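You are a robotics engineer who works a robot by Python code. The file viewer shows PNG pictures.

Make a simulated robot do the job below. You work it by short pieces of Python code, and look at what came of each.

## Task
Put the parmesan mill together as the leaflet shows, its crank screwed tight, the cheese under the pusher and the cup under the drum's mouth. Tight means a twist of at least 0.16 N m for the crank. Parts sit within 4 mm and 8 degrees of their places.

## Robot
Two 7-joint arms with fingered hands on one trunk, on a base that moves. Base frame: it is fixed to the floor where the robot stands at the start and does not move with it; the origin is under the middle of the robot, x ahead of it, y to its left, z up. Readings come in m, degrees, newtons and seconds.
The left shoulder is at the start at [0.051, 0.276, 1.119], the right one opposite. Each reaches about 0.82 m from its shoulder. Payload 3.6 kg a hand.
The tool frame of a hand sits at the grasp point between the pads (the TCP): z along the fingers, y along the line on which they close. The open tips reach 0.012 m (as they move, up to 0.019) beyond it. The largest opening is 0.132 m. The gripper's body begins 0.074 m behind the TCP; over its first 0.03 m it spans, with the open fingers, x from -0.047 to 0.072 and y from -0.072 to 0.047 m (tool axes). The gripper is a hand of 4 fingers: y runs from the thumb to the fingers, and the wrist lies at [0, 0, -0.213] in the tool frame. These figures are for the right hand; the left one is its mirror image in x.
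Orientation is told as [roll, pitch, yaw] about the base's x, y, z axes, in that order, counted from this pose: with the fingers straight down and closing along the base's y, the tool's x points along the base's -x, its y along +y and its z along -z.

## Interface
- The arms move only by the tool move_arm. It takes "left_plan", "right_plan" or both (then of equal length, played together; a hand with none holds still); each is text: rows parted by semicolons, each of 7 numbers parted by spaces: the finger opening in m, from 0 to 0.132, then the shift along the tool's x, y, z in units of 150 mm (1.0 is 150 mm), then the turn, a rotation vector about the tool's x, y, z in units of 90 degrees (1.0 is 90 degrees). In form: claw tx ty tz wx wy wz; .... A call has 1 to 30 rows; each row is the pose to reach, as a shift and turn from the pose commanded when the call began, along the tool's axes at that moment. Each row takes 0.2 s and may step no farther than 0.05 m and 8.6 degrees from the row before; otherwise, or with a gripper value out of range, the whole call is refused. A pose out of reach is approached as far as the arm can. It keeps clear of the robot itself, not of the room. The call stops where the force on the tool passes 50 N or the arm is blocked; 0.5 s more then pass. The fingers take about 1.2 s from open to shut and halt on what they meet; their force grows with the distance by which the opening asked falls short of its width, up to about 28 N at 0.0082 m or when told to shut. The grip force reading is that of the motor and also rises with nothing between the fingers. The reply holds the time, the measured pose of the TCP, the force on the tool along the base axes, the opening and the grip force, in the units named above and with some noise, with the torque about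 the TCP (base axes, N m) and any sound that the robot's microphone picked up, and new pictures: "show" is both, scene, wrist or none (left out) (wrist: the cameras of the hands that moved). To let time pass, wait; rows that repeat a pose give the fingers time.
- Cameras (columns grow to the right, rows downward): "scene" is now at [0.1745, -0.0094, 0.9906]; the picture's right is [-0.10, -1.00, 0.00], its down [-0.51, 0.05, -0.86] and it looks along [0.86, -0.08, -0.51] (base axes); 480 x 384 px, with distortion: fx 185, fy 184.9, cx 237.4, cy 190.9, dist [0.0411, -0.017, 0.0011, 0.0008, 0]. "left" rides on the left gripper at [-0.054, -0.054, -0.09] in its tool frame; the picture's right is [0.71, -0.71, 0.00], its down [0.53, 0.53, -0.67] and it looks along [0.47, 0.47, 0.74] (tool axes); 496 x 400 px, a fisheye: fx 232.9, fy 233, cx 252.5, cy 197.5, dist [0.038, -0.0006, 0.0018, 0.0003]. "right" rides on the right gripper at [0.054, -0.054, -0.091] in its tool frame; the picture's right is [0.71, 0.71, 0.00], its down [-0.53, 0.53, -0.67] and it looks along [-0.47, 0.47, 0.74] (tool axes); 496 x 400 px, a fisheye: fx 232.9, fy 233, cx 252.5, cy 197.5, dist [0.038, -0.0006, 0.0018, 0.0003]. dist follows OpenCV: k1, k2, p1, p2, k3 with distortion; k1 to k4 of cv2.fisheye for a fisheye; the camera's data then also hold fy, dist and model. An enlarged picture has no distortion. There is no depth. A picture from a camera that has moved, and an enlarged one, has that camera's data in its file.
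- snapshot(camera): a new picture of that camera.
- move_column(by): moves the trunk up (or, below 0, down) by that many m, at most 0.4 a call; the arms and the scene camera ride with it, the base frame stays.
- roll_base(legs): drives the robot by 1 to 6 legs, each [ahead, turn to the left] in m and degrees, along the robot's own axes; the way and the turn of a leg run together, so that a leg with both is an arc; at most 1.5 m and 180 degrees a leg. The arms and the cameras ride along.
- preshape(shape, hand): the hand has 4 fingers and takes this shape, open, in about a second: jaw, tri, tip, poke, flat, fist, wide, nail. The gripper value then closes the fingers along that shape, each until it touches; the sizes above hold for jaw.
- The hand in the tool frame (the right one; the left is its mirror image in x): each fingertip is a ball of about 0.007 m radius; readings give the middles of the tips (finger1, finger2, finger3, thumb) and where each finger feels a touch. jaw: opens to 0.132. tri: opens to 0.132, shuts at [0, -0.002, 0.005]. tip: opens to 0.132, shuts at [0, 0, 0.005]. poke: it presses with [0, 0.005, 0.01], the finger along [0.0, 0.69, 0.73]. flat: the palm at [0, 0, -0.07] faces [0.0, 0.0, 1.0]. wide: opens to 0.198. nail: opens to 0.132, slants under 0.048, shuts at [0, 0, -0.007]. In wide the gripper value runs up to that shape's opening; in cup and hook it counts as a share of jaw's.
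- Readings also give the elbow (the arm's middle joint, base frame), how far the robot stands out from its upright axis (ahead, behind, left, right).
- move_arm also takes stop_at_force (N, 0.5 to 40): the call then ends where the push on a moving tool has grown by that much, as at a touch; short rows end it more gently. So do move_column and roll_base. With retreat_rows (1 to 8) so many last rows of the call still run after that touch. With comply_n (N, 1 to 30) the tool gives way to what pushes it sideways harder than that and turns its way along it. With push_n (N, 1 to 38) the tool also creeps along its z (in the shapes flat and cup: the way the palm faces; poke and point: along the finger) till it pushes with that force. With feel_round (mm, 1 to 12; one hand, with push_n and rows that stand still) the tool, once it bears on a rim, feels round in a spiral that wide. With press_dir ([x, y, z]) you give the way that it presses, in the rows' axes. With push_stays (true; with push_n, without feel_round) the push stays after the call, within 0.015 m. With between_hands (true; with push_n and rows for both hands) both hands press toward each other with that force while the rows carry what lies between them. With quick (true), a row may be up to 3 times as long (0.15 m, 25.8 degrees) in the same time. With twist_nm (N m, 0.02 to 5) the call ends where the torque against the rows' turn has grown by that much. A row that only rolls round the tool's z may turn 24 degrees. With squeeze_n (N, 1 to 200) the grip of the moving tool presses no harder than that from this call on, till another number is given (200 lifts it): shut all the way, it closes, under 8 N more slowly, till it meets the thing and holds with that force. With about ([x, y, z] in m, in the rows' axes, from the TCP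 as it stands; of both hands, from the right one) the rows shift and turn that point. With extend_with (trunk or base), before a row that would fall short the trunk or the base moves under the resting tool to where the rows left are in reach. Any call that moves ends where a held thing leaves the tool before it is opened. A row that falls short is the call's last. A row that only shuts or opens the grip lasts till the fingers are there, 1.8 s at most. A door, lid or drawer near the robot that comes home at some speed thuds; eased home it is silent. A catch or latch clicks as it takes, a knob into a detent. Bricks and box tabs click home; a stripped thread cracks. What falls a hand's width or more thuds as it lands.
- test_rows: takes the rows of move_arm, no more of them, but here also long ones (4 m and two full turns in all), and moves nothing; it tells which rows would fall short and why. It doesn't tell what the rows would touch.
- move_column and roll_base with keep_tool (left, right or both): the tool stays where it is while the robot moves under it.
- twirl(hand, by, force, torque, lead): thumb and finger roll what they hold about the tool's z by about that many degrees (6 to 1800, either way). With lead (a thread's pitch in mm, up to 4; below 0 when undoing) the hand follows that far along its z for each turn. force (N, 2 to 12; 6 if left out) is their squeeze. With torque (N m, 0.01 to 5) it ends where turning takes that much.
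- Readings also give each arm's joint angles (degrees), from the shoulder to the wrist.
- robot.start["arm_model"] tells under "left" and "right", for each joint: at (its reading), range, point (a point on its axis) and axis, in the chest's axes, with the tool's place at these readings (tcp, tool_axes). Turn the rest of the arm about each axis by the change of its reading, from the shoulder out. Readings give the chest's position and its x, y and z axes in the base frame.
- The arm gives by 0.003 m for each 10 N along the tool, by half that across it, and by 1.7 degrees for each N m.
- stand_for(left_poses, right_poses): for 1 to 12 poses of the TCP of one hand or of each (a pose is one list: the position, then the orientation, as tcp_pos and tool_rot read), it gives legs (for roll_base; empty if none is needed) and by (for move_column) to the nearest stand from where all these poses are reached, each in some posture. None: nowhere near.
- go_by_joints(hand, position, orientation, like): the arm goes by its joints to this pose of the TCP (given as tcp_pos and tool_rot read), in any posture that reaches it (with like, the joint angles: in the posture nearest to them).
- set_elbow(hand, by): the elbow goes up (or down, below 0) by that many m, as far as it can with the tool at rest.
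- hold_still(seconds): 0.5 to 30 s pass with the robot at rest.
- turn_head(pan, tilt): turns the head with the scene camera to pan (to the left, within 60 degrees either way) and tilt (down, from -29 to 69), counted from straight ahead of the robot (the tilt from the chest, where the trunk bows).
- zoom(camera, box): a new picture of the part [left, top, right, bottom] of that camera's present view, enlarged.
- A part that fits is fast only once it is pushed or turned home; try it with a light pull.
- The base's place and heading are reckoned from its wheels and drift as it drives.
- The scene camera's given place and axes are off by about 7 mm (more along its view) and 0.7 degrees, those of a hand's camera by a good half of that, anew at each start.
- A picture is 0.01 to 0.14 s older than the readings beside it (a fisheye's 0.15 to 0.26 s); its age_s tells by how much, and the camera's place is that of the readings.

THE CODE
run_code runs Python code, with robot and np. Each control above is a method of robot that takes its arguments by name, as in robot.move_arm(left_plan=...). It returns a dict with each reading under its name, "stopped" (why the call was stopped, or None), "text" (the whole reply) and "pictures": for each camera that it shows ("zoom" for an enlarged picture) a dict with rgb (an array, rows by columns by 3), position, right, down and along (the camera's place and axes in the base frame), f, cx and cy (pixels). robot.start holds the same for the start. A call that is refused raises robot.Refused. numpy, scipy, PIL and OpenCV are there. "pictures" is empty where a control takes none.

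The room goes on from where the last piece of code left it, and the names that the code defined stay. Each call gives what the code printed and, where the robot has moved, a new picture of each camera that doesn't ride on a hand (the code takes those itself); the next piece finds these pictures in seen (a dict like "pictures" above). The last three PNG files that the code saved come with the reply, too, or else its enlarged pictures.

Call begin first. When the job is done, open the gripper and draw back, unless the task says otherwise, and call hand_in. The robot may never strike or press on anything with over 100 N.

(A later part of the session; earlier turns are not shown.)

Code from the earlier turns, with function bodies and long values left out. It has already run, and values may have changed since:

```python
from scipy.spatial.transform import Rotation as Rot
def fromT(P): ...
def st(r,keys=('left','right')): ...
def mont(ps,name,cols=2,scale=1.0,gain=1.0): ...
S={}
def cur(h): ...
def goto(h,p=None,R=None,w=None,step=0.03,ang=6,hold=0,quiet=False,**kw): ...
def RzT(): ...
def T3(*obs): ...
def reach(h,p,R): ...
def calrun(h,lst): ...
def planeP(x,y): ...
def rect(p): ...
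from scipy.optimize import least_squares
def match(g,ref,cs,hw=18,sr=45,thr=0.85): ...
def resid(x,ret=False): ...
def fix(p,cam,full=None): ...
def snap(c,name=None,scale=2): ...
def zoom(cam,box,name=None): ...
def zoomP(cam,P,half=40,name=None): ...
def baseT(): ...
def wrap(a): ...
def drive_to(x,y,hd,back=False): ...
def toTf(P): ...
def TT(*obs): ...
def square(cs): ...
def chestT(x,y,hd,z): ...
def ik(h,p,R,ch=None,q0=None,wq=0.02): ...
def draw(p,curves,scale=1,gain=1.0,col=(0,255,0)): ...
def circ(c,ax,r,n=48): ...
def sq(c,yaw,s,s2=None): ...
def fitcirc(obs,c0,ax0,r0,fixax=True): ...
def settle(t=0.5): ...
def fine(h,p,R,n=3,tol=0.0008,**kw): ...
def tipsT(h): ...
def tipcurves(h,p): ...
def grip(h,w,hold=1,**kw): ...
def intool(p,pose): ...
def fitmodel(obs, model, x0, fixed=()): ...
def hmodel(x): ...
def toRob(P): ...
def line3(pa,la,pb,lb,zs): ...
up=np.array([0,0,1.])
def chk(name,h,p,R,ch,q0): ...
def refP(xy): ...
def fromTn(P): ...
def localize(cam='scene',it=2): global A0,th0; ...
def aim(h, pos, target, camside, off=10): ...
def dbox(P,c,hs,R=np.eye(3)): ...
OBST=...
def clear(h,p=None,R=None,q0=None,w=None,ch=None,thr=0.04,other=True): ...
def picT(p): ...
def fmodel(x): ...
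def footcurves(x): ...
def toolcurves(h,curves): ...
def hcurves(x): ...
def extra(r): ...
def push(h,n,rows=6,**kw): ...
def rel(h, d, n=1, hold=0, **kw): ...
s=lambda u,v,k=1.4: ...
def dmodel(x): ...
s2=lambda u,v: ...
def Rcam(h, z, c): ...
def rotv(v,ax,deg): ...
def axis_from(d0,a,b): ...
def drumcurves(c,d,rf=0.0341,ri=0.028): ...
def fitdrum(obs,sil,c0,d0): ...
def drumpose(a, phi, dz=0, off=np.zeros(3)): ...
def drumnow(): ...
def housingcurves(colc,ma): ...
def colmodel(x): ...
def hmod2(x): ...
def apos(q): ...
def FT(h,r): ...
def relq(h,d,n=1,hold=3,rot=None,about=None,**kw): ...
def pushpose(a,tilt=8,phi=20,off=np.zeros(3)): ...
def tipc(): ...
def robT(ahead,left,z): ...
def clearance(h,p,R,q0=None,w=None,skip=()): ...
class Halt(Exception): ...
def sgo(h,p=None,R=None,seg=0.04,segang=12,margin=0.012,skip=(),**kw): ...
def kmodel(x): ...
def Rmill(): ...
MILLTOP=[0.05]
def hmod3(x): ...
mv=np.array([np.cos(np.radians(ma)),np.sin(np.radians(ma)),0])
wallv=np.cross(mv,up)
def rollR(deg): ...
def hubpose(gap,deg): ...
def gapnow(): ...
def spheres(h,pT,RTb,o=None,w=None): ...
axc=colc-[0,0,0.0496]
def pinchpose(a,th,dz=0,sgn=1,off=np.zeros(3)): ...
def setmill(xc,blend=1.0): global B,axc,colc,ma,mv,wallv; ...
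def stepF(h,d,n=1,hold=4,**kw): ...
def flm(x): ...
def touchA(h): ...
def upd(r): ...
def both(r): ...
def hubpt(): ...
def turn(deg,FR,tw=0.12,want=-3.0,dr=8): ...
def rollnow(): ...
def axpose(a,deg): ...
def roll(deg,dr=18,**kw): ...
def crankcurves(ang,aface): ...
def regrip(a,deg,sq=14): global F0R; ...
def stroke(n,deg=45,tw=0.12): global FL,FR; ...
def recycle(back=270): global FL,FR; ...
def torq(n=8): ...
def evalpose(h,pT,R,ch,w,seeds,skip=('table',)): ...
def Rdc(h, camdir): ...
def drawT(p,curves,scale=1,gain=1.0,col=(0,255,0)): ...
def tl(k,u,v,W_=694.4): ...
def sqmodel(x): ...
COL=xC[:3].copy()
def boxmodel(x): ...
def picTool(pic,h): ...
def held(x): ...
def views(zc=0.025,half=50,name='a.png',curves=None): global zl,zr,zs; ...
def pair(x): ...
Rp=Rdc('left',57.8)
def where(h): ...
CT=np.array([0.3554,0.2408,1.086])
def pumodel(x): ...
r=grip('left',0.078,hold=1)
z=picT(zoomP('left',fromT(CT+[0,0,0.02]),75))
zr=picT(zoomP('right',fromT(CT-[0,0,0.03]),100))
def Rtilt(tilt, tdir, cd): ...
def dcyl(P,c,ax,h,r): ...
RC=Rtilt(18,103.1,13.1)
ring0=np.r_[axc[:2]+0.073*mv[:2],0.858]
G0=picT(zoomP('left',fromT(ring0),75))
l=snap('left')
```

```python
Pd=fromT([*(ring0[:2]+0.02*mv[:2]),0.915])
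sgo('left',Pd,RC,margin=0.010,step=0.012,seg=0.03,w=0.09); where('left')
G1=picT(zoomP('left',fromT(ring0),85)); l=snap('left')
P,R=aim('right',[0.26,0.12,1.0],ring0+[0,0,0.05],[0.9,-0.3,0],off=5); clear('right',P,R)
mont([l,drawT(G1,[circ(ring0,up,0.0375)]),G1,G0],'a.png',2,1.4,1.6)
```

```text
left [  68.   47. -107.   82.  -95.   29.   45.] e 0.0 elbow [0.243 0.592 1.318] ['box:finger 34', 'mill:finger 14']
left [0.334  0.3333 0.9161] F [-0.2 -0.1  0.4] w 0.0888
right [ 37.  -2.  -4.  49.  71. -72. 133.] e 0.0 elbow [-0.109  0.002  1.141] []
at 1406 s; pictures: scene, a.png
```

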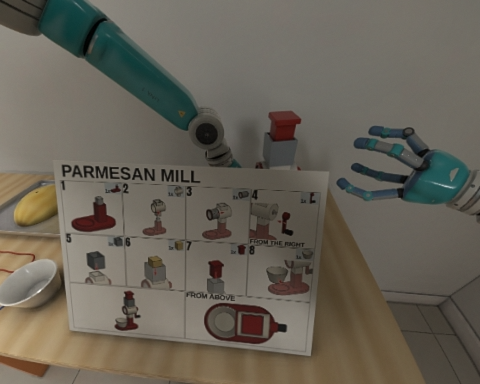

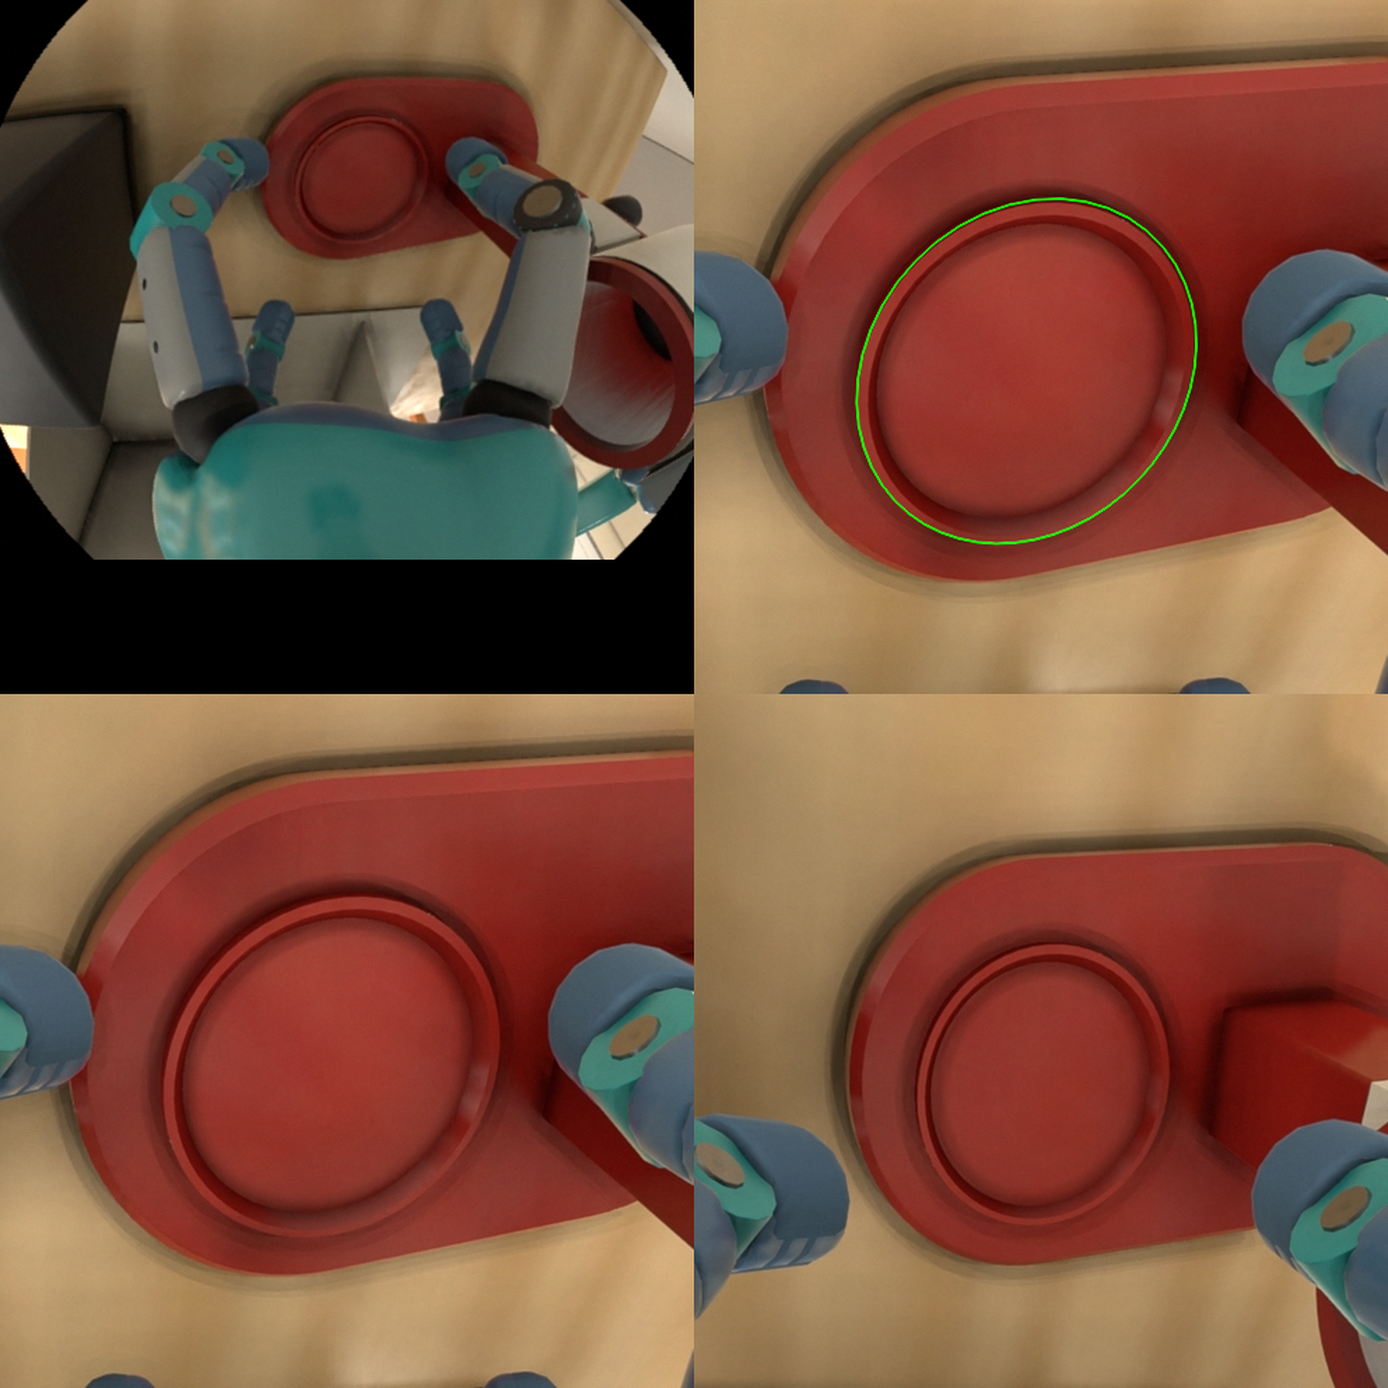

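```python
def ringmodel(x): return {'o':circ(x[:3],up,x[3],180),'i':circ(np.array(x[:3])-0.004*up,up,x[4],180)}
obs=[(G1,'o',[tl(2,*q) for q in [(360,896),(165,1095),(499,1040),(305,1235),(235,943),(455,930),(200,1190)]]),
     (G1,'i',[tl(2,*q) for q in [(350,918),(183,1085),(300,1210),(470,1040)]]),
     (G0,'o',[tl(3,*q) for q in [(1055,944),(918,1095),(1169,1075),(1035,1224),(960,990),(1140,985)]]),
     (G0,'i',[tl(3,*q) for q in [(1050,962),(931,1090),(1035,1205),(1150,1075)]])]
xR=fitmodel(obs,ringmodel,[*ring0,0.037,0.032],fixed=[(2,1000)])
sgo('left',fromT([0.33,0.355,1.0]),RC,margin=0.010,step=0.015)
sgo('left',fromT([0.335,0.40,1.08]),RC,margin=0.015,step=0.02)
sgo('left',fromT([0.33,0.60,1.16]),Rdc('left',13),margin=0.02,step=0.03)
sgo('left',fromT([0.25,0.74,1.12]),Rdc('left',13),margin=0.02,step=0.03)
st(S,('left',))
```

```text
x [0.3386 0.3115 0.8579 0.0371 0.0325] rms 0.6 max 1.2
left [  76.   60. -106.   97.  -96.   34.   50.] e 0.0 elbow [0.242 0.637 1.379] ['mill:finger 26']
left [  84.   73. -105.  106.  -86.   40.   40.] e 0.0 elbow [0.221 0.689 1.432] []
left [  90.   98. -104.  110.  -80.   68.   19.] e 0.0 elbow [0.134 0.788 1.473] []
left [  85.  121. -115.  117.  -84.   60.   -0.] e 0.0 elbow [0.022 0.849 1.473] []
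t=1420.6 stopped=None base=[0.1775, 0.3597, -54.4]
 left: pos=[0.7882, 0.4941, 1.118] rot=[-0.3, 0.3, 28.8] F=[-0.2, -0.1, 0.1] T=[0.01, 0.02, 0.0] w=0.0888 gf=0.0 q=[85.1, 121.4, -114.6, 116.7, -83.7, 59.9, -0.4]
at 1421 s; pictures: scene
```

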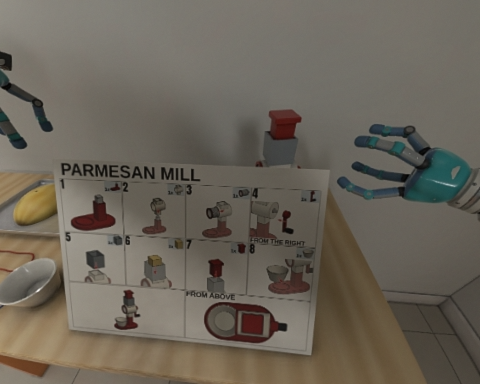

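```python
cu=np.array([0.09,0.74,0.885])
sgo('left',fromT([0.13,0.76,1.0]),Rdc('left',13),margin=0.02,step=0.03,w=0.12); settle()
upd(robot.turn_head(pan=58,tilt=42))
C0=picT(zoomP('left',fromT(cu),80)); Cs=picT(zoomP('scene',fromT(cu),60))
mont([C0,Cs],'a.png',2,1.4,1.3); st(S,('left',))
```

```text
left [  61.  117. -127.  126. -114.   28.   22.] e 0.0 elbow [0.034 0.844 1.472] []
t=1426.3 stopped=None base=[0.1774, 0.3597, -54.4]
 left: pos=[0.6944, 0.5713, 0.9999] rot=[0.2, -0.3, 28.8] F=[-0.5, -0.1, 0.4] T=[0.0, 0.0, -0.02] w=0.1207 gf=0.1 q=[61.3, 117.5, -126.5, 126.7, -113.9, 28.8, 21.6]
at 1426 s; pictures: scene, a.png
```

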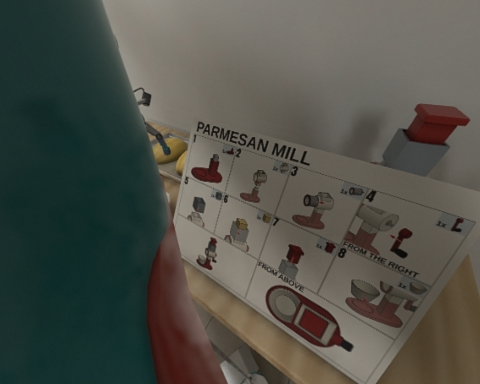

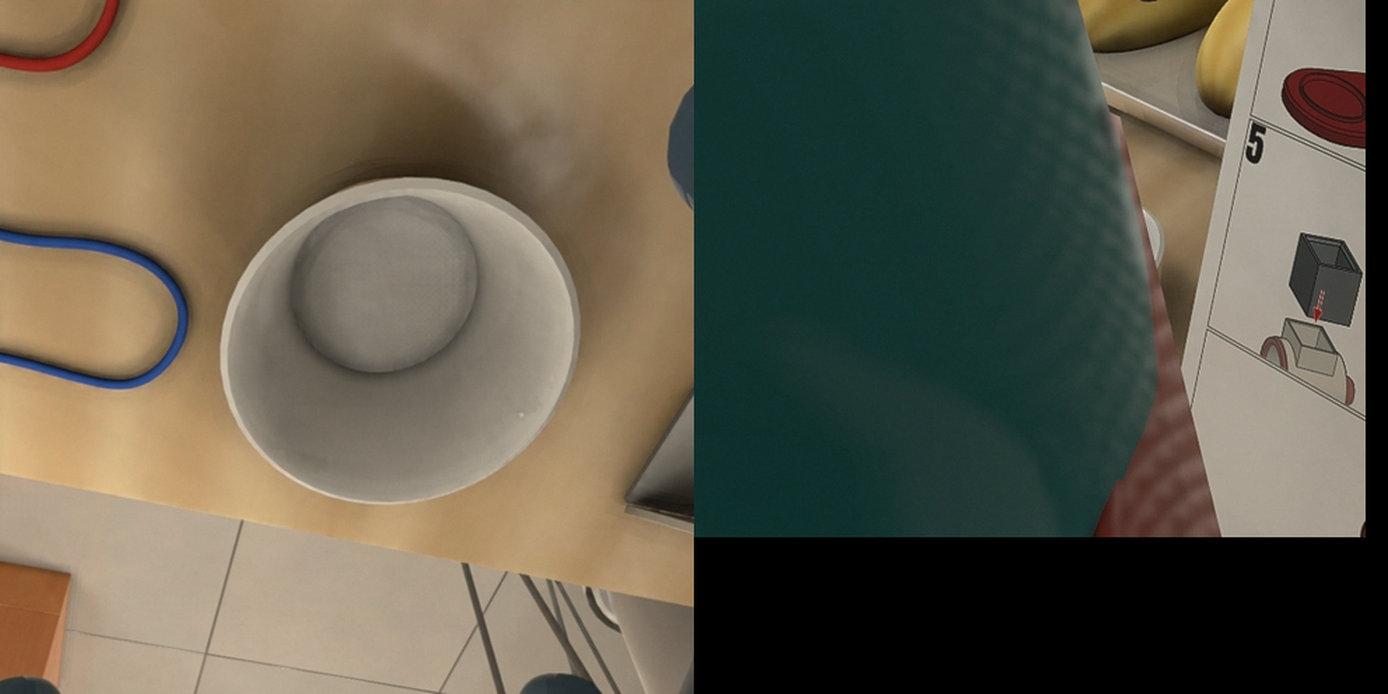

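```python
upd(robot.turn_head(pan=36,tilt=40))
sgo('left',fromT([0.10,0.77,0.97]),Rdc('left',100),margin=0.02,step=0.03,segang=20,ang=7); settle()
C1=picT(zoomP('left',fromT(cu),90)); Cs=picT(zoomP('scene',fromT(cu),55))
mont([C0,C1,Cs],'a.png',2,1.4,1.3); st(S,('left',))
```

```text
left [  53.  112. -128.  125. -131.   20.  124.] e 0.0 elbow [0.053 0.841 1.459] []
t=1433.1 stopped=None base=[0.1774, 0.3597, -54.4]
 left: pos=[0.6729, 0.5944, 0.9696] rot=[0.3, -0.1, 115.5] F=[0.0, 0.2, 0.5] T=[-0.01, 0.0, 0.0] w=0.1207 gf=0.0 q=[53.0, 112.2, -128.5, 125.0, -132.1, 20.4, 125.4]
at 1433 s; pictures: scene, a.png
```

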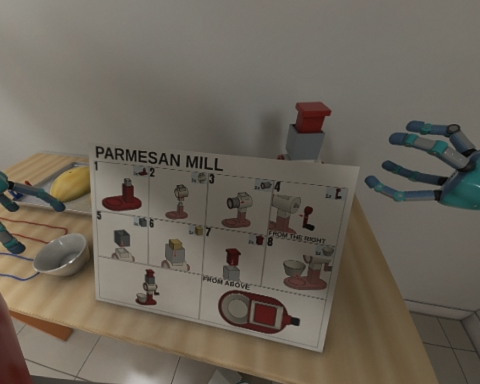

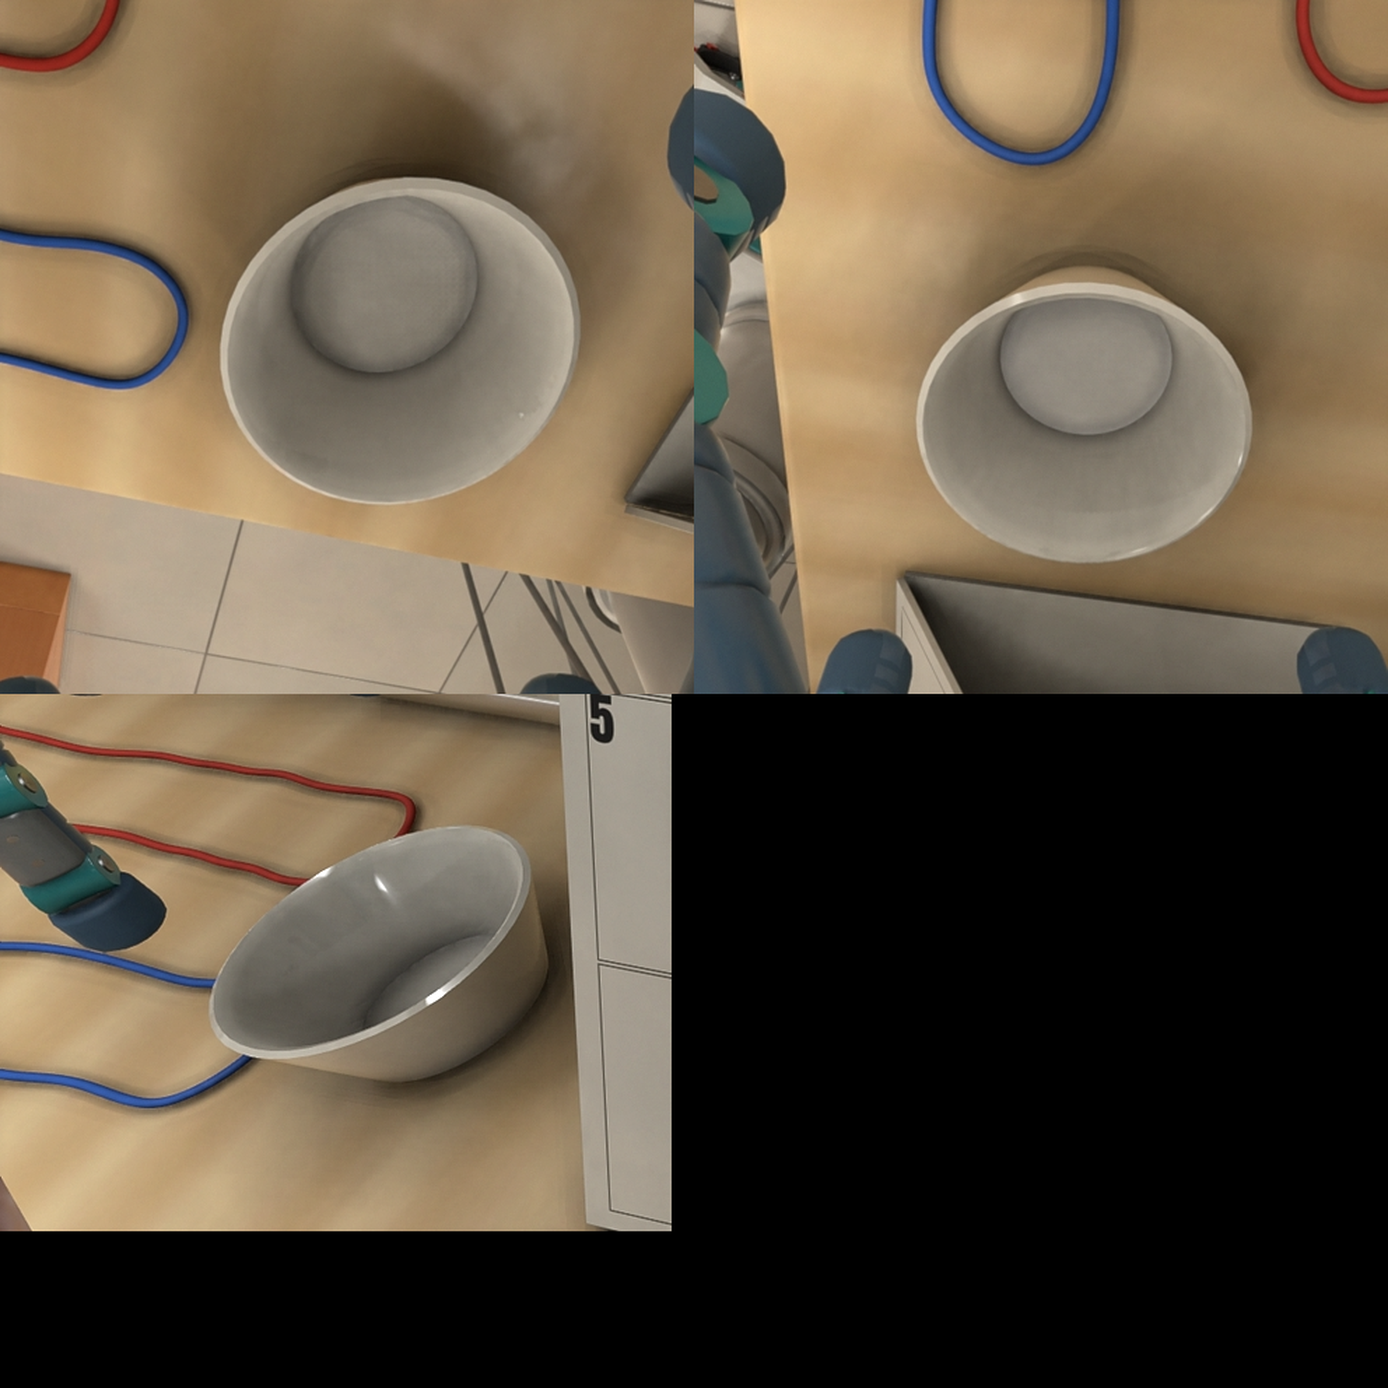

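```python
def cupmodel(x):
    c=np.array(x[:3]); return {'rim':circ(c,up,x[3],180),'bot':circ(c-x[4]*up,up,x[5],180),'floor':circ(c-(x[4]-0.003)*up,up,x[6],180)}
obs=[(C0,'rim',[tl(0,*q) for q in [(410,177),(580,325),(385,504),(220,355),(275,231),(530,222),(520,452),(270,462)]]),
     (C0,'floor',[tl(0,*q) for q in [(292,290),(478,275),(380,374)]]),(C0,'bot',[tl(0,360,181)]),
     (C1,'rim',[tl(1,*q) for q in [(1085,282),(917,422),(1252,423),(1085,563),(965,325),(1205,325)]]),
     (C1,'floor',[tl(1,*q) for q in [(1001,357),(1172,357),(1086,435)]]),(C1,'bot',[tl(1,1085,265)]),
     (Cs,'rim',[tl(2,*q) for q in [(460,826),(531,868),(209,1012),(275,1058),(440,1000),(330,866)]]),(Cs,'bot',[tl(2,*q) for q in [(400,1081),(548,968),(490,1042)]])]
xCup=fitmodel(obs,cupmodel,[*cu,0.045,0.048,0.03,0.028])
mont([drawT(q,list(cupmodel(xCup).values())) for q in (C0,C1,Cs)],'a.png',2,1.4,1.3)
```

```text
x [0.1013 0.7259 0.8897 0.0459 0.0454 0.0314 0.0271] rms 0.3 max 0.87
at 1433 s; pictures: a.png
```

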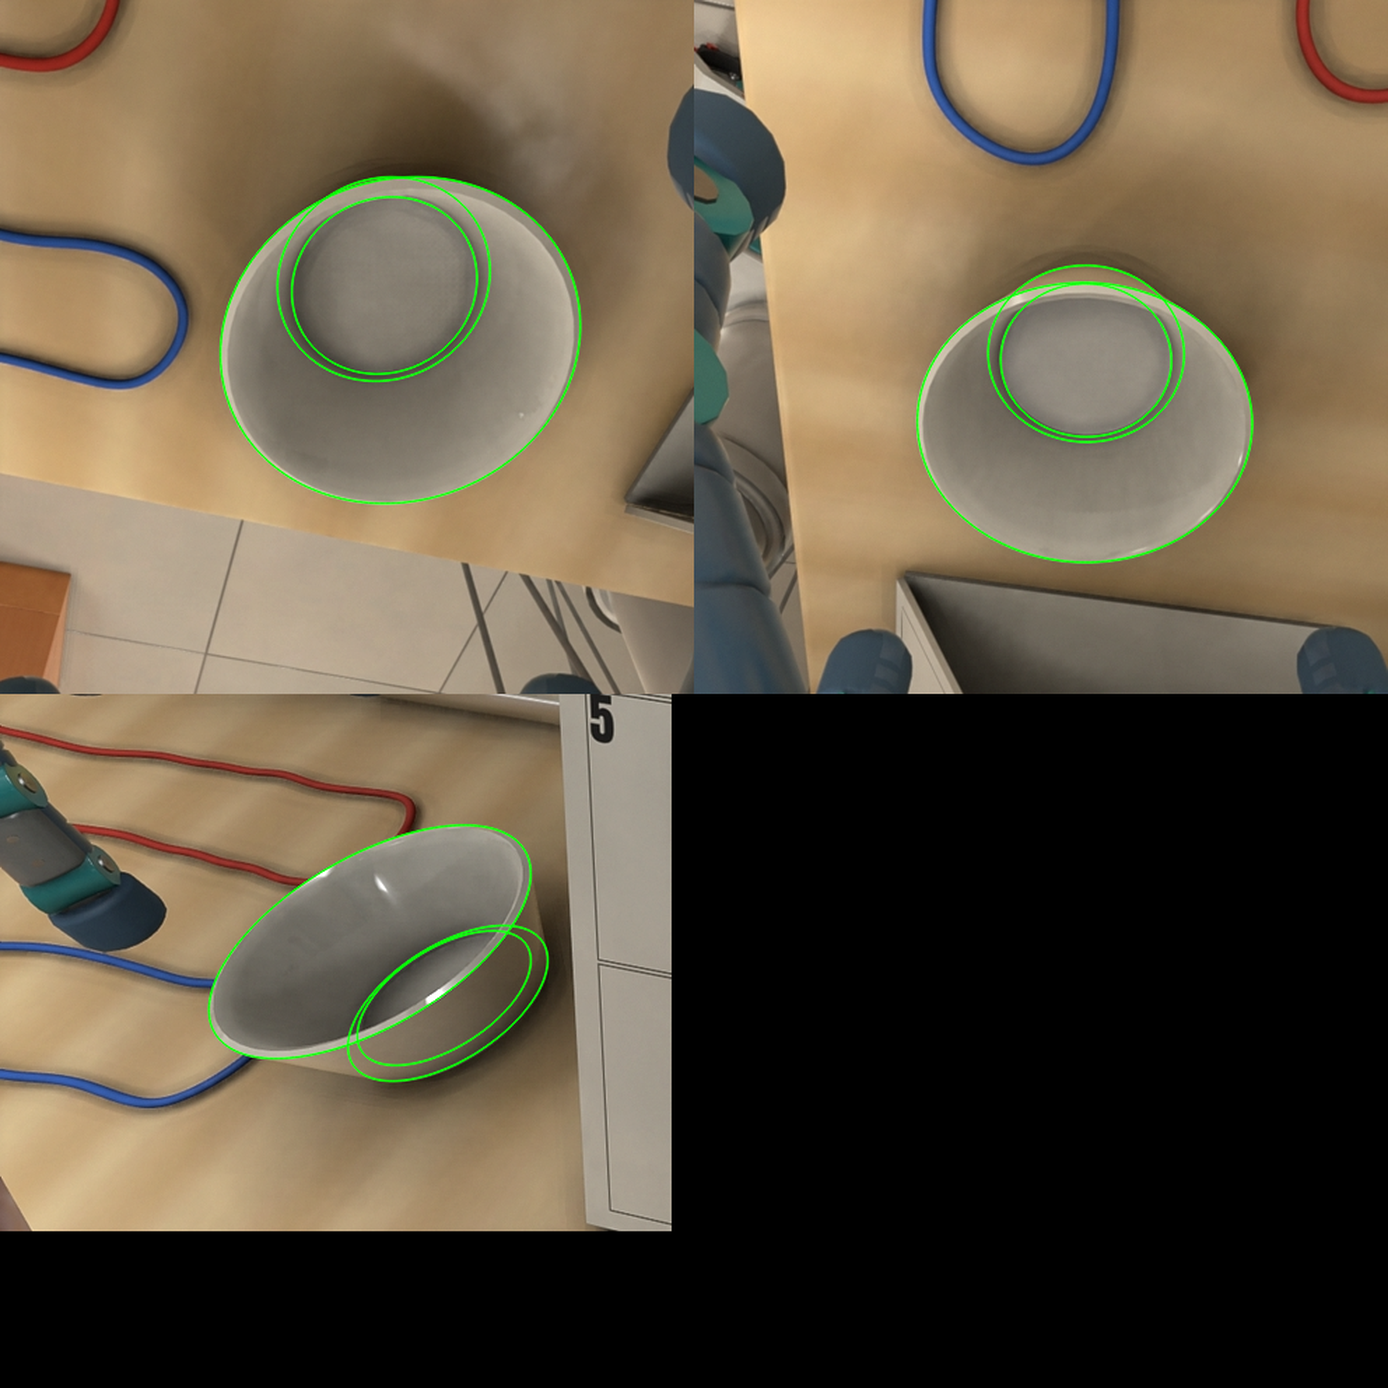

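```python
def cupgrasp(R,rimc,depth=0.008):
    Rt=RzT().T@R
    def f(x):
        p=np.array(x[:3]); out=[]; zs=[]
        for d in [(1,0),(0,1),(-1,0),(0,-1)]:
            t=p+Rt@[d[0]*x[3],d[1]*x[3],0.005]; rad=np.linalg.norm((t-rimc)[:2]); dz=rimc[2]-t[2]; zs.append(dz)
            out.append((rad-(0.046-0.32*dz))*np.cos(np.radians(17.7))-0.007-(0.001 if dz<0.015 else 0))
        return np.r_[out,np.mean(sorted(zs)[:2])-depth]*1000
    so=least_squares(f,[*(rimc-[0,0,0.015]),0.048],x_scale=0.001); return so.x[:3],2*(so.x[3]-0.007)
rimc=xCup[:3].copy()
for td in (193,223,13,-17,-47,103):
    R=Rtilt(18,td,td-90); p,w=cupgrasp(R,rimc); print(td,(p-rimc).round(4),round(w,4))
    clear('left',fromT(p),R,w=0.112,thr=0.05)
```

```text
193 [ 0.0041  0.0009 -0.0139] 0.0838
left [ -47.   56.  -10.  119. -163.   49.  115.] e 0.2 elbow [-0.135  0.86   1.254] ['leaf:finger 39', 'table:finger 10']
223 [ 0.0031  0.0029 -0.0139] 0.0838
left [ -40.   60.  -17.  121. -163.   62.  150.] e 2.8 elbow [-0.096  0.862  1.248] ['leaf:finger 34', 'table:finger 10']
13 [-0.0041 -0.0009 -0.0139] 0.0838
left [  38.   88. -112.  105.  -85.   25.  -85.] e 0.1 elbow [0.127 0.811 1.357] ['leaf:cam 22', 'table:finger 10']
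-17 [-0.004   0.0012 -0.0139] 0.0838
left [  64.   76. -146.  107.   77.  -18.   97.] e 0.2 elbow [0.188 0.748 1.364] ['leaf:cam 2', 'table:finger 10']
-47 [-0.0029  0.0031 -0.0139] 0.0838
left [  64.   74. -146.  112.   51.  -28.   96.] e 0.1 elbow [0.196 0.737 1.357] ['leaf:wrist 21', 'table:finger 10']
103 [ 0.0009 -0.0041 -0.0139] 0.0838
left [  -5.   93.  -74.  109. -163.    1.   67.] e 0.1 elbow [0.056 0.855 1.358] ['leaf:finger 41', 'table:finger 10']
at 1433 s; pictures: none, as the robot has not moved
```

```python
TD=32; Rg=Rtilt(18,TD,TD-90); pg,wg=cupgrasp(Rg,rimc); print(pg,wg)
sgo('left',fromT([0.16,0.77,1.0]),Rdc('left',30),margin=0.02,step=0.03,segang=20,ang=7)
sgo('left',fromT([0.13,0.755,0.98]),Rdc('left',-40),margin=0.02,step=0.03,segang=20,ang=7,w=0.116)
sgo('left',fromT(pg+[0,0,0.07]),Rg,margin=0.012,step=0.02,ang=5)
sgo('left',fromT(pg+[0,0,0.035]),Rg,margin=0.012,step=0.01); fine('left',fromT(pg+[0,0,0.035]),Rg,n=2)
C2=picT(zoomP('left',fromT(rimc),110)); Cs=picT(zoomP('scene',fromT(rimc),55))
mont([drawT(C2,[circ(rimc,up,0.046)]),Cs],'a.png',2,1.4,1.3); st(S,('left',))
```

```text
[0.09773355 0.72368849 0.87582008] 0.0837859721302201
left [  52.  115. -114.  121. -102.   28.   29.] e 0.0 elbow [0.047 0.841 1.471] []
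left [  43.  112. -112.  125. -121.   24.  -23.] e 0.0 elbow [0.057 0.839 1.461] []
left [  42.  102. -112.  115.  -75.   26.  -79.] e 0.0 elbow [0.092 0.831 1.421] ['leaf:cam 33']
left [  39.   96. -112.  110.  -76.   22.  -78.] e 0.0 elbow [0.109 0.824 1.391] ['leaf:finger 33']
left at [0.0985 0.7255 0.9081] err mm [ 0.8  1.8 -2.7] deg [-0.09 -0.1   0.02] F [-0.45, -0.01, 0.12]
t=1447.5 stopped=None base=[0.1774, 0.3597, -54.4]
 left: pos=[0.6493, 0.5564, 0.9081] rot=[-13.0, 12.5, -43.7] F=[0.7, -0.3, 0.1] T=[-0.03, 0.0, -0.02] w=0.1148 gf=0.0 q=[37.9, 95.9, -111.4, 109.6, -73.3, 22.1, -80.9]
at 1448 s; pictures: scene, a.png
```

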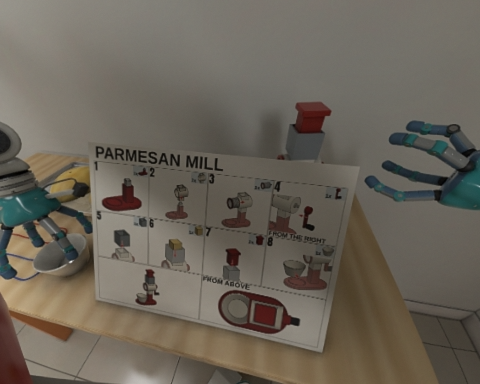

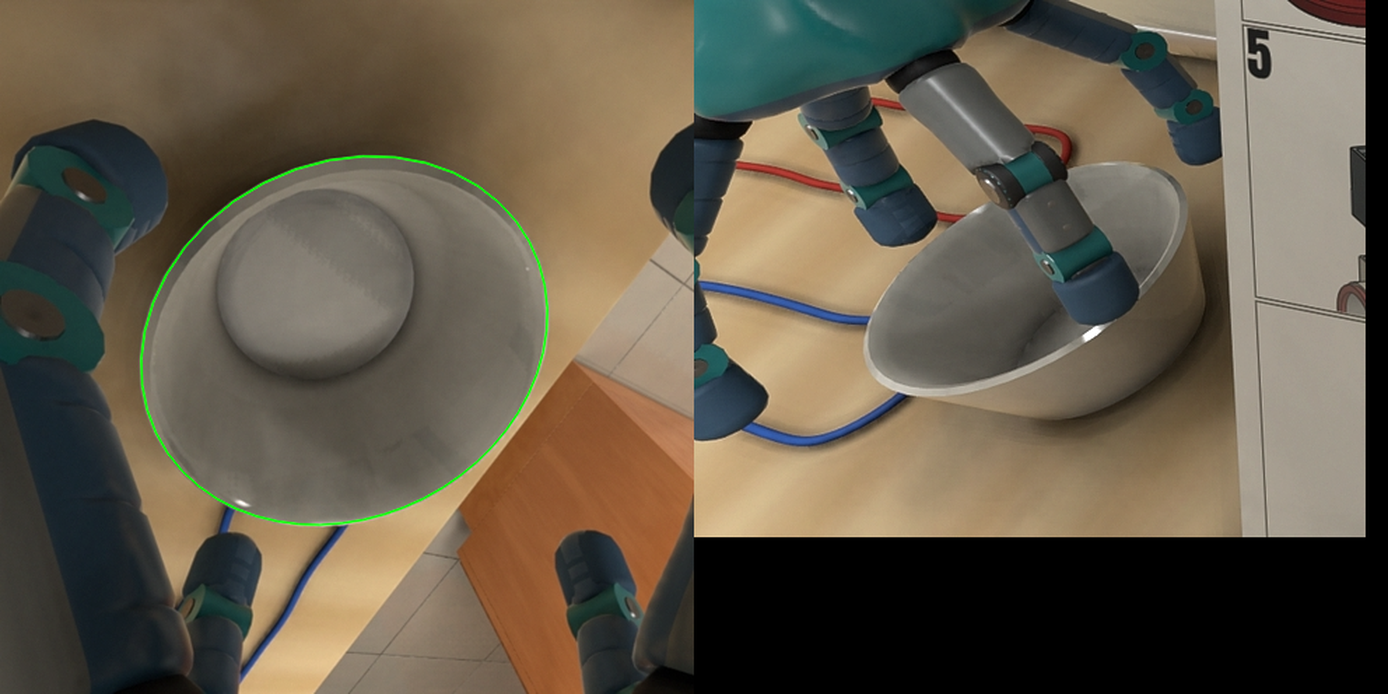

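```python
r=goto('left',fromT(pg),Rg,step=0.006,stop_at_force=2.5,quiet=True); print(r['stopped'])
fine('left',fromT(pg),Rg,n=3)
grip('left',0.096,hold=2,squeeze_n=2); where('left')
for t in tipsT('left'): print(t.round(4), 'rad',np.linalg.norm((t-rimc)[:2]).round(4),'wall r',(0.046-0.32*(rimc[2]-t[2])).round(4))
C2=picT(snap('left')); Cs=picT(zoomP('scene',fromT(rimc),55))
mont([drawT(C2,[circ(rimc,up,0.046)]),Cs],'a.png',2,1.4,1.3)
```

```text
None
left at [0.0976 0.7217 0.8744] err mm [-0.1 -2.  -1.4] deg [-0.18  0.33 -0.14] F [-0.48, 0.07, 0.08]
left w 0.0951 gf 0.3 F [0.3, 0.1, 0.2] None [[-0.054, 0.0007, 0.0045], [0.0003, 0.0542, 0.0052], [0.0545, -0.0009, 0.0051], [-0.0001, -0.055, 0.0057]] []
left [0.0976 0.7218 0.8744] F [ 0.1  0.2 -0.3] w 0.0949
[0.1479 0.7079 0.8574] rad 0.05 wall r 0.0356
[0.1066 0.7728 0.8575] rad 0.0472 wall r 0.0357
[0.0446 0.7335 0.8819] rad 0.0572 wall r 0.0435
[0.0853 0.6683 0.8812] rad 0.0598 wall r 0.0433
at 1455 s; pictures: scene, a.png
```

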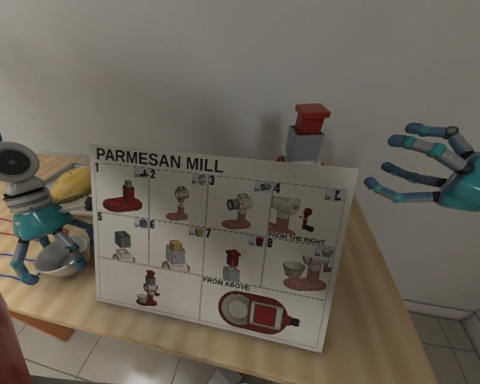

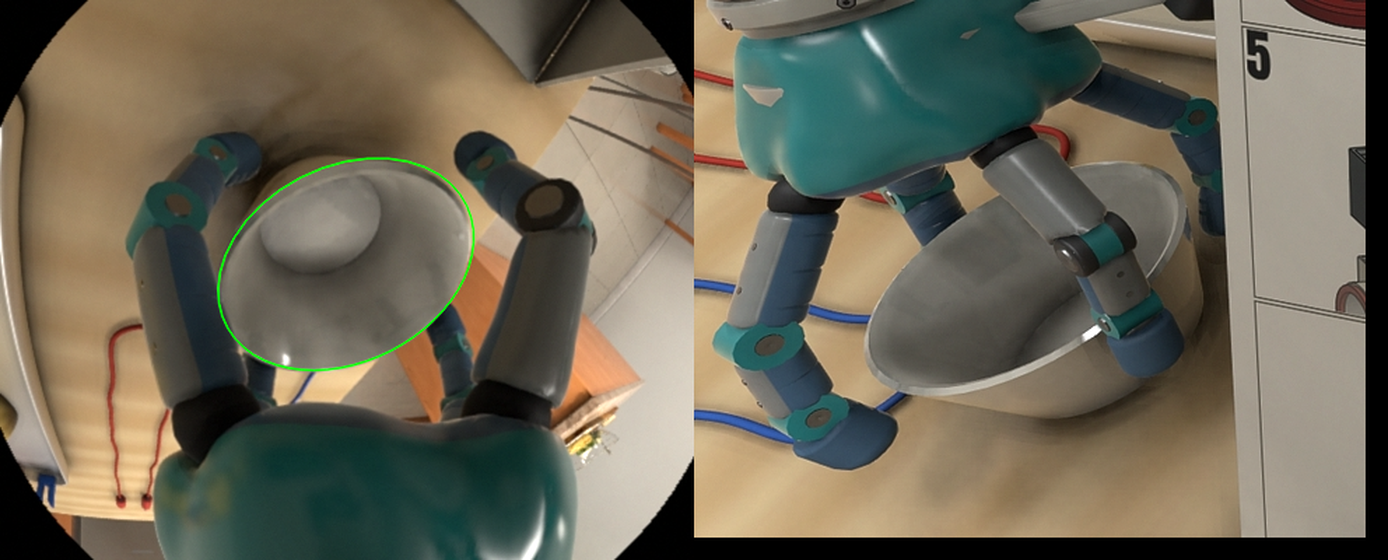

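```python
relq('left',[0.0003,0.0012,0.0005],n=1,hold=2); where('left')
grip('left',0.089,hold=2,squeeze_n=2)
for t in tipsT('left'): print('gap',(np.linalg.norm((t-rimc)[:2])-(0.046-0.32*(rimc[2]-t[2]))-0.0073).round(4))
grip('left',0.079,hold=3,squeeze_n=2); where('left')
C2=picT(snap('left')); Cs=picT(zoomP('scene',fromT(rimc),55))
mont([drawT(C2,[circ(rimc,up,0.046)]),drawT(Cs,[circ(rimc,up,0.046)])],'a.png',2,1.4,1.3)
```

```text
left [0.0981 0.723  0.8757] F [ 0.2 -0.  -0.1] w 0.0949
left w 0.089 gf 0.2 F [-0.4, -0.7, 0.1] None [[-0.051, -0.0004, 0.0047], [-0.0001, 0.0512, 0.0043], [0.0508, 0.0004, 0.0055], [-0.0003, -0.0518, 0.0065]] []
gap 0.0029
gap 0.0017
gap 0.0025
gap 0.0051
left w 0.0814 gf 1.9 F [0.5, 0.4, 0.2] None [[-0.0464, 0.0001, 0.0053], [-0.0003, 0.0475, 0.0054], [0.0446, 0.0002, 0.004], [-0.0001, -0.0479, 0.0068]] ['left_touch: [[-0.0418, 0.0012, 0.0047], [0.0005, 0.0425, 0.0053], [0.0421, 0.0, -0.0006], [0.0004, -0.0447, -0.0045]]']
left [0.0982 0.723  0.8756] F [0.2 0.4 0.2] w 0.0814
at 1459 s; pictures: scene, a.png
```

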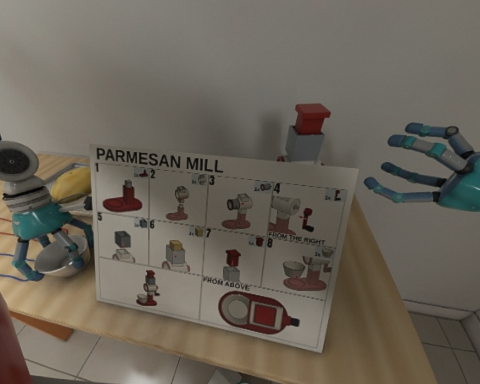

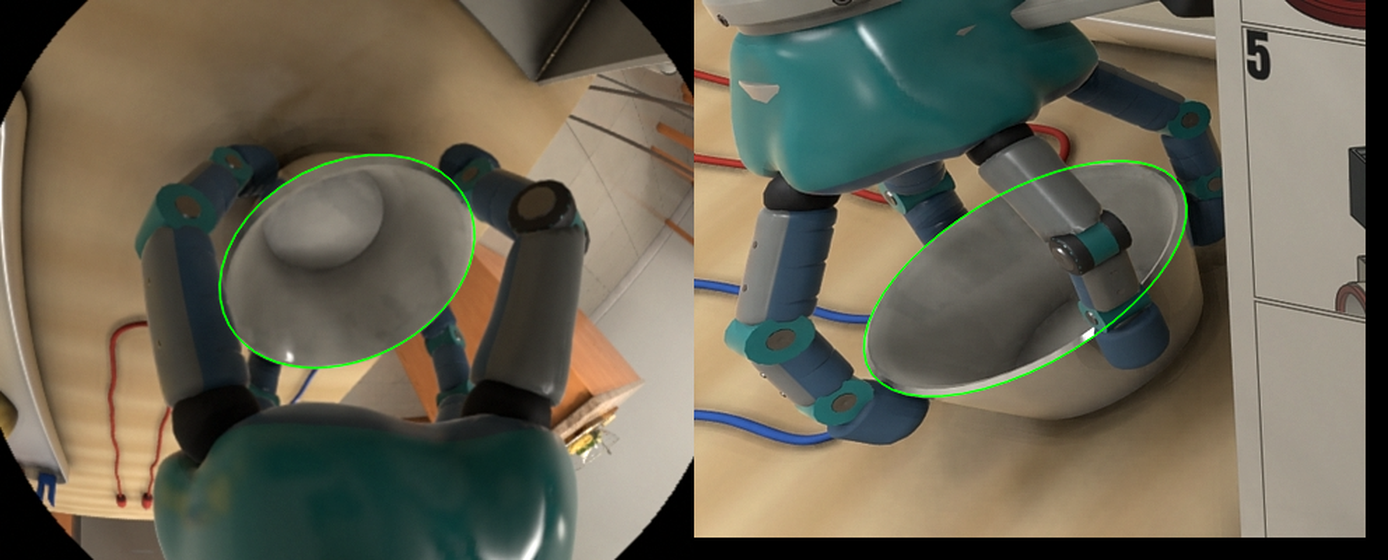

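```python
grip('left',0.076,hold=3,squeeze_n=4); where('left')
pg_real,Rg_real=cur('left'); RIMt=Rg_real.T@(fromT(rimc)-pg_real); AXt=Rg_real.T@up
r=goto('left',fromT(pg+[0.003,0.003,0.03]),Rg,step=0.006,quiet=True); where('left'); print(S['left_touch'],S['left_gripper_force'])
def cupnow():
    p,R=cur('left'); c=toTf(p+R@RIMt); ax=RzT().T@R@AXt; return c,ax
def cupcurves():
    c,ax=cupnow(); return [circ(c,ax,0.046),circ(c-0.0424*ax,ax,0.0271)]
C2=picT(zoomP('left',fromT(cupnow()[0]),115)); Cs=picT(zoomP('scene',fromT(cupnow()[0]),55))
mont([drawT(C2,cupcurves()),drawT(Cs,cupcurves())],'a.png',2,1.4,1.3)
```

```text
left w 0.0786 gf 4.0 F [-0.4, -0.2, 0.2] None [[-0.0457, -0.0003, 0.0054], [0.0004, 0.0461, 0.0051], [0.0445, 0.0005, 0.0041], [0.0002, -0.0472, 0.0049]] ['left_touch: [[-0.0415, 0.0005, 0.0039], [-0.0003, 0.042, 0.0053], [0.0405, 0.0002, 0.0004], [0.0, -0.0443, -0.0057]]']
left [0.098  0.7229 0.8753] F [-0.2  0.6 -0.3] w 0.0786
left [0.1014 0.7287 0.9056] F [ 0.3  0.2 -1.3] w 0.0786
[[-0.0419, 0.0012, 0.0039], [-0.0005, 0.0418, 0.0056], [0.0413, -0.0003, -0.0003], [0.0001, -0.0439, -0.0061]] 4.2
at 1463 s; pictures: scene, a.png
```

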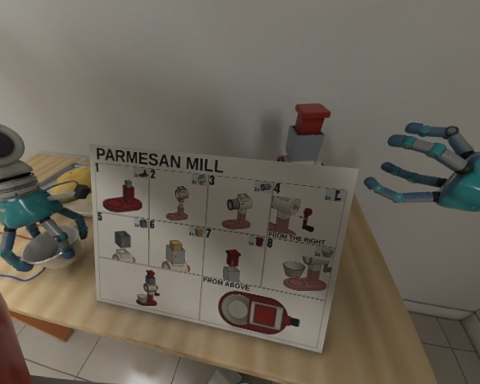

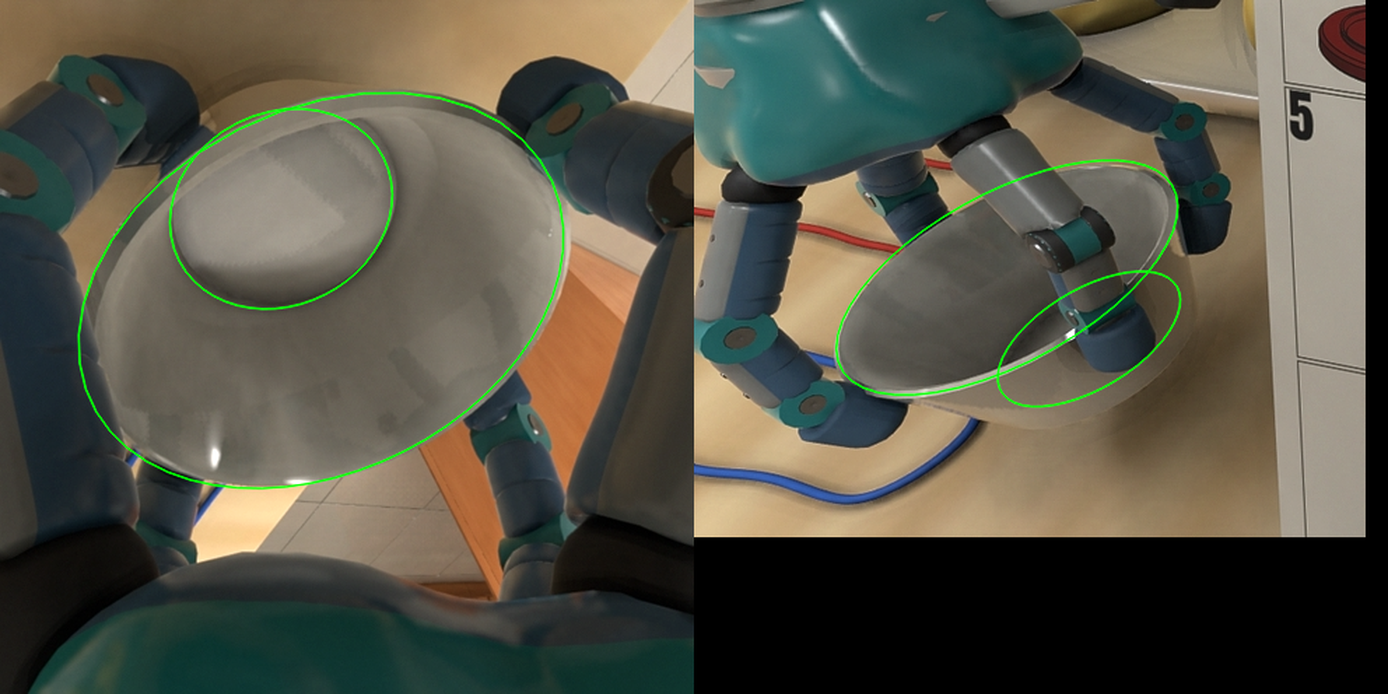

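```python
def cuppose(rimT,td):
    R=Rtilt(18,td,td-90); return fromT(rimT)-R@RIMt,R
grip('left',0.075,hold=2,squeeze_n=5)
for c,td in [([0.13,0.75,1.02],32),([0.28,0.74,1.11],50),([0.335,0.55,1.12],85),([0.329,0.375,1.10],103.1)]:
    sgo('left',*cuppose(c,td),margin=0.015,step=0.02,ang=4); print(S['left_gripper_width'],S['left_gripper_force'],S['left_touch'])
settle(); upd(robot.turn_head(pan=25,tilt=35))
C2=picT(zoomP('left',fromT(cupnow()[0]),115)); Cs=picT(zoomP('scene',fromT(cupnow()[0]),45))
mont([drawT(C2,cupcurves()),drawT(Cs,cupcurves())],'a.png',2,1.4,1.3)
```

```text
left w 0.0786 gf 5.2 F [-0.2, -0.4, -1.1] None [[-0.0457, -0.0003, 0.0054], [0.0004, 0.0461, 0.0051], [0.0445, 0.0005, 0.0041], [0.0002, -0.0472, 0.0049]] ['left_touch: [[-0.0422, 0.001, 0.0042], [0.0002, 0.0424, 0.0057], [0.0416, -0.0005, 0.0], [0.0007, -0.044, -0.006]]']
left [  44.  112. -106.  115.  -66.   37.  -89.] e 0.0 elbow [0.061 0.837 1.466] []
0.0782 4.8 [[-0.041, 0.0007, 0.0039], [0.001, 0.0426, 0.005], [0.0394, -0.0001, 0.0001], [0.0006, -0.0434, -0.0051]]
left [ 54. 108. -91.  95. -52.  62. -78.] e 0.0 elbow [0.084 0.827 1.461] []
0.0792 4.7 [[-0.041, 0.0011, 0.004], [0.0008, 0.0414, 0.0056], [0.0409, -0.0004, 0.001], [-0.0005, -0.0447, -0.0042]]
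left [ 63.  93. -84. 104. -68.  53. -10.] e 0.0 elbow [0.15  0.787 1.431] []
0.0794 5.0 [[-0.0404, 0.0008, 0.0049], [-0.0001, 0.0414, 0.0058], [0.04, -0.0002, 0.001], [0.0001, -0.0437, -0.0055]]
left [ 73.  70. -87. 106. -92.  50.  44.] e 0.0 elbow [0.224 0.689 1.396] []
0.0779 5.0 [[-0.0407, 0.0006, 0.0051], [-0.0002, 0.0409, 0.0048], [0.0393, 0.0007, 0.0027], [0.0001, -0.0437, -0.007]]
at 1483 s; pictures: scene, a.png
```

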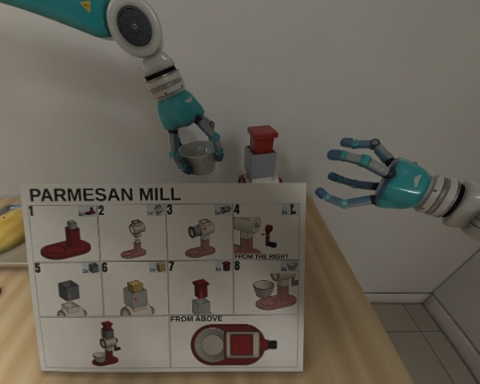

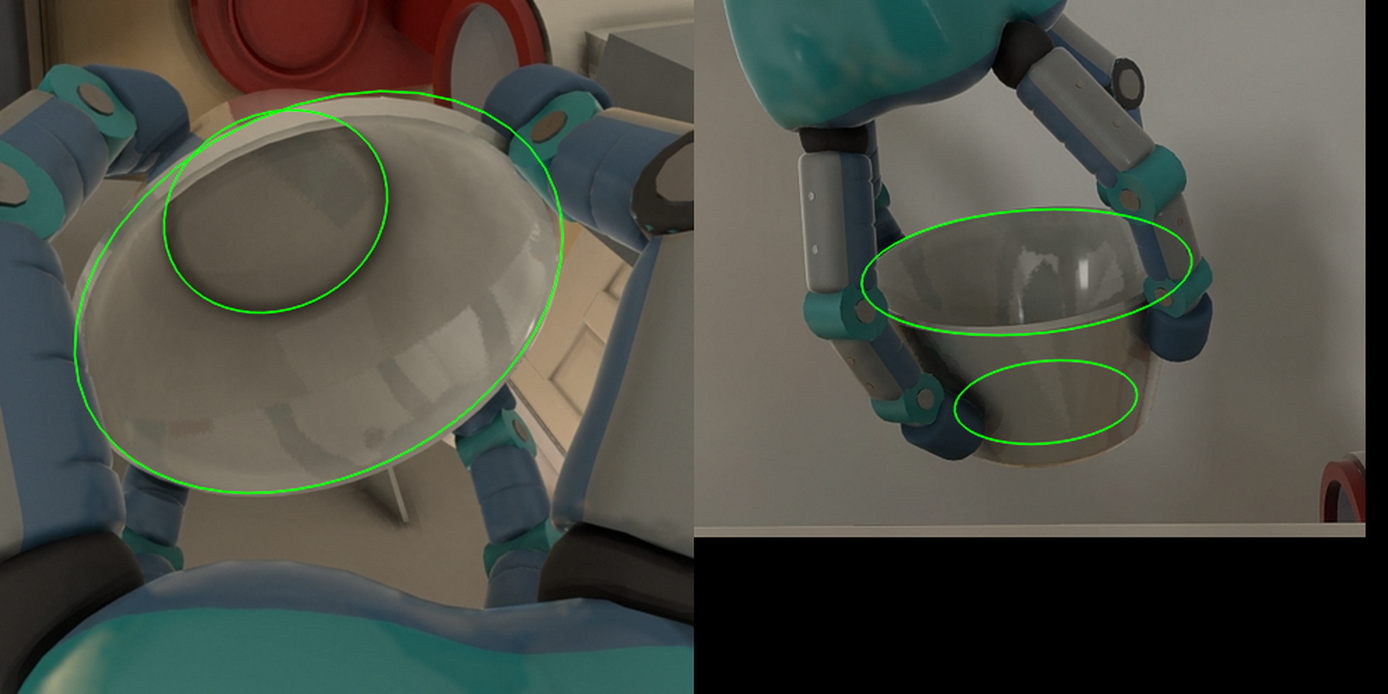

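```python
RING=xR[:3].copy()
for cs_ in ([0,0,1],[-0.5,0.5,0.7],[-0.7,0.7,0.2]):
    P,R=aim('right',[0.16,0.09,0.95],RING+[0,0,0.03],cs_,off=0); clear('right',P,R,w=0.09,thr=0.06); print(toTf(P+R@[0.054,-0.054,-0.091]))
```

```text
right [ 12.   0.  -2.  69.  81. -70.  39.] e 0.0 elbow [-0.232  0.024  1.074] []
[0.11441844 0.03346227 1.04401493]
right [ 12.   1.  -3.  69.  82. -69.  -6.] e 0.0 elbow [-0.234  0.02   1.074] ['table:finger 49']
[0.06927755 0.06369665 1.02204562]
right [ 12.   1.  -4.  69.  83. -68. -38.] e 0.0 elbow [-0.234  0.018  1.074] ['table:finger 58']
[0.0483606  0.07032384 0.98553159]
at 1483 s; pictures: none, as the robot has not moved
```

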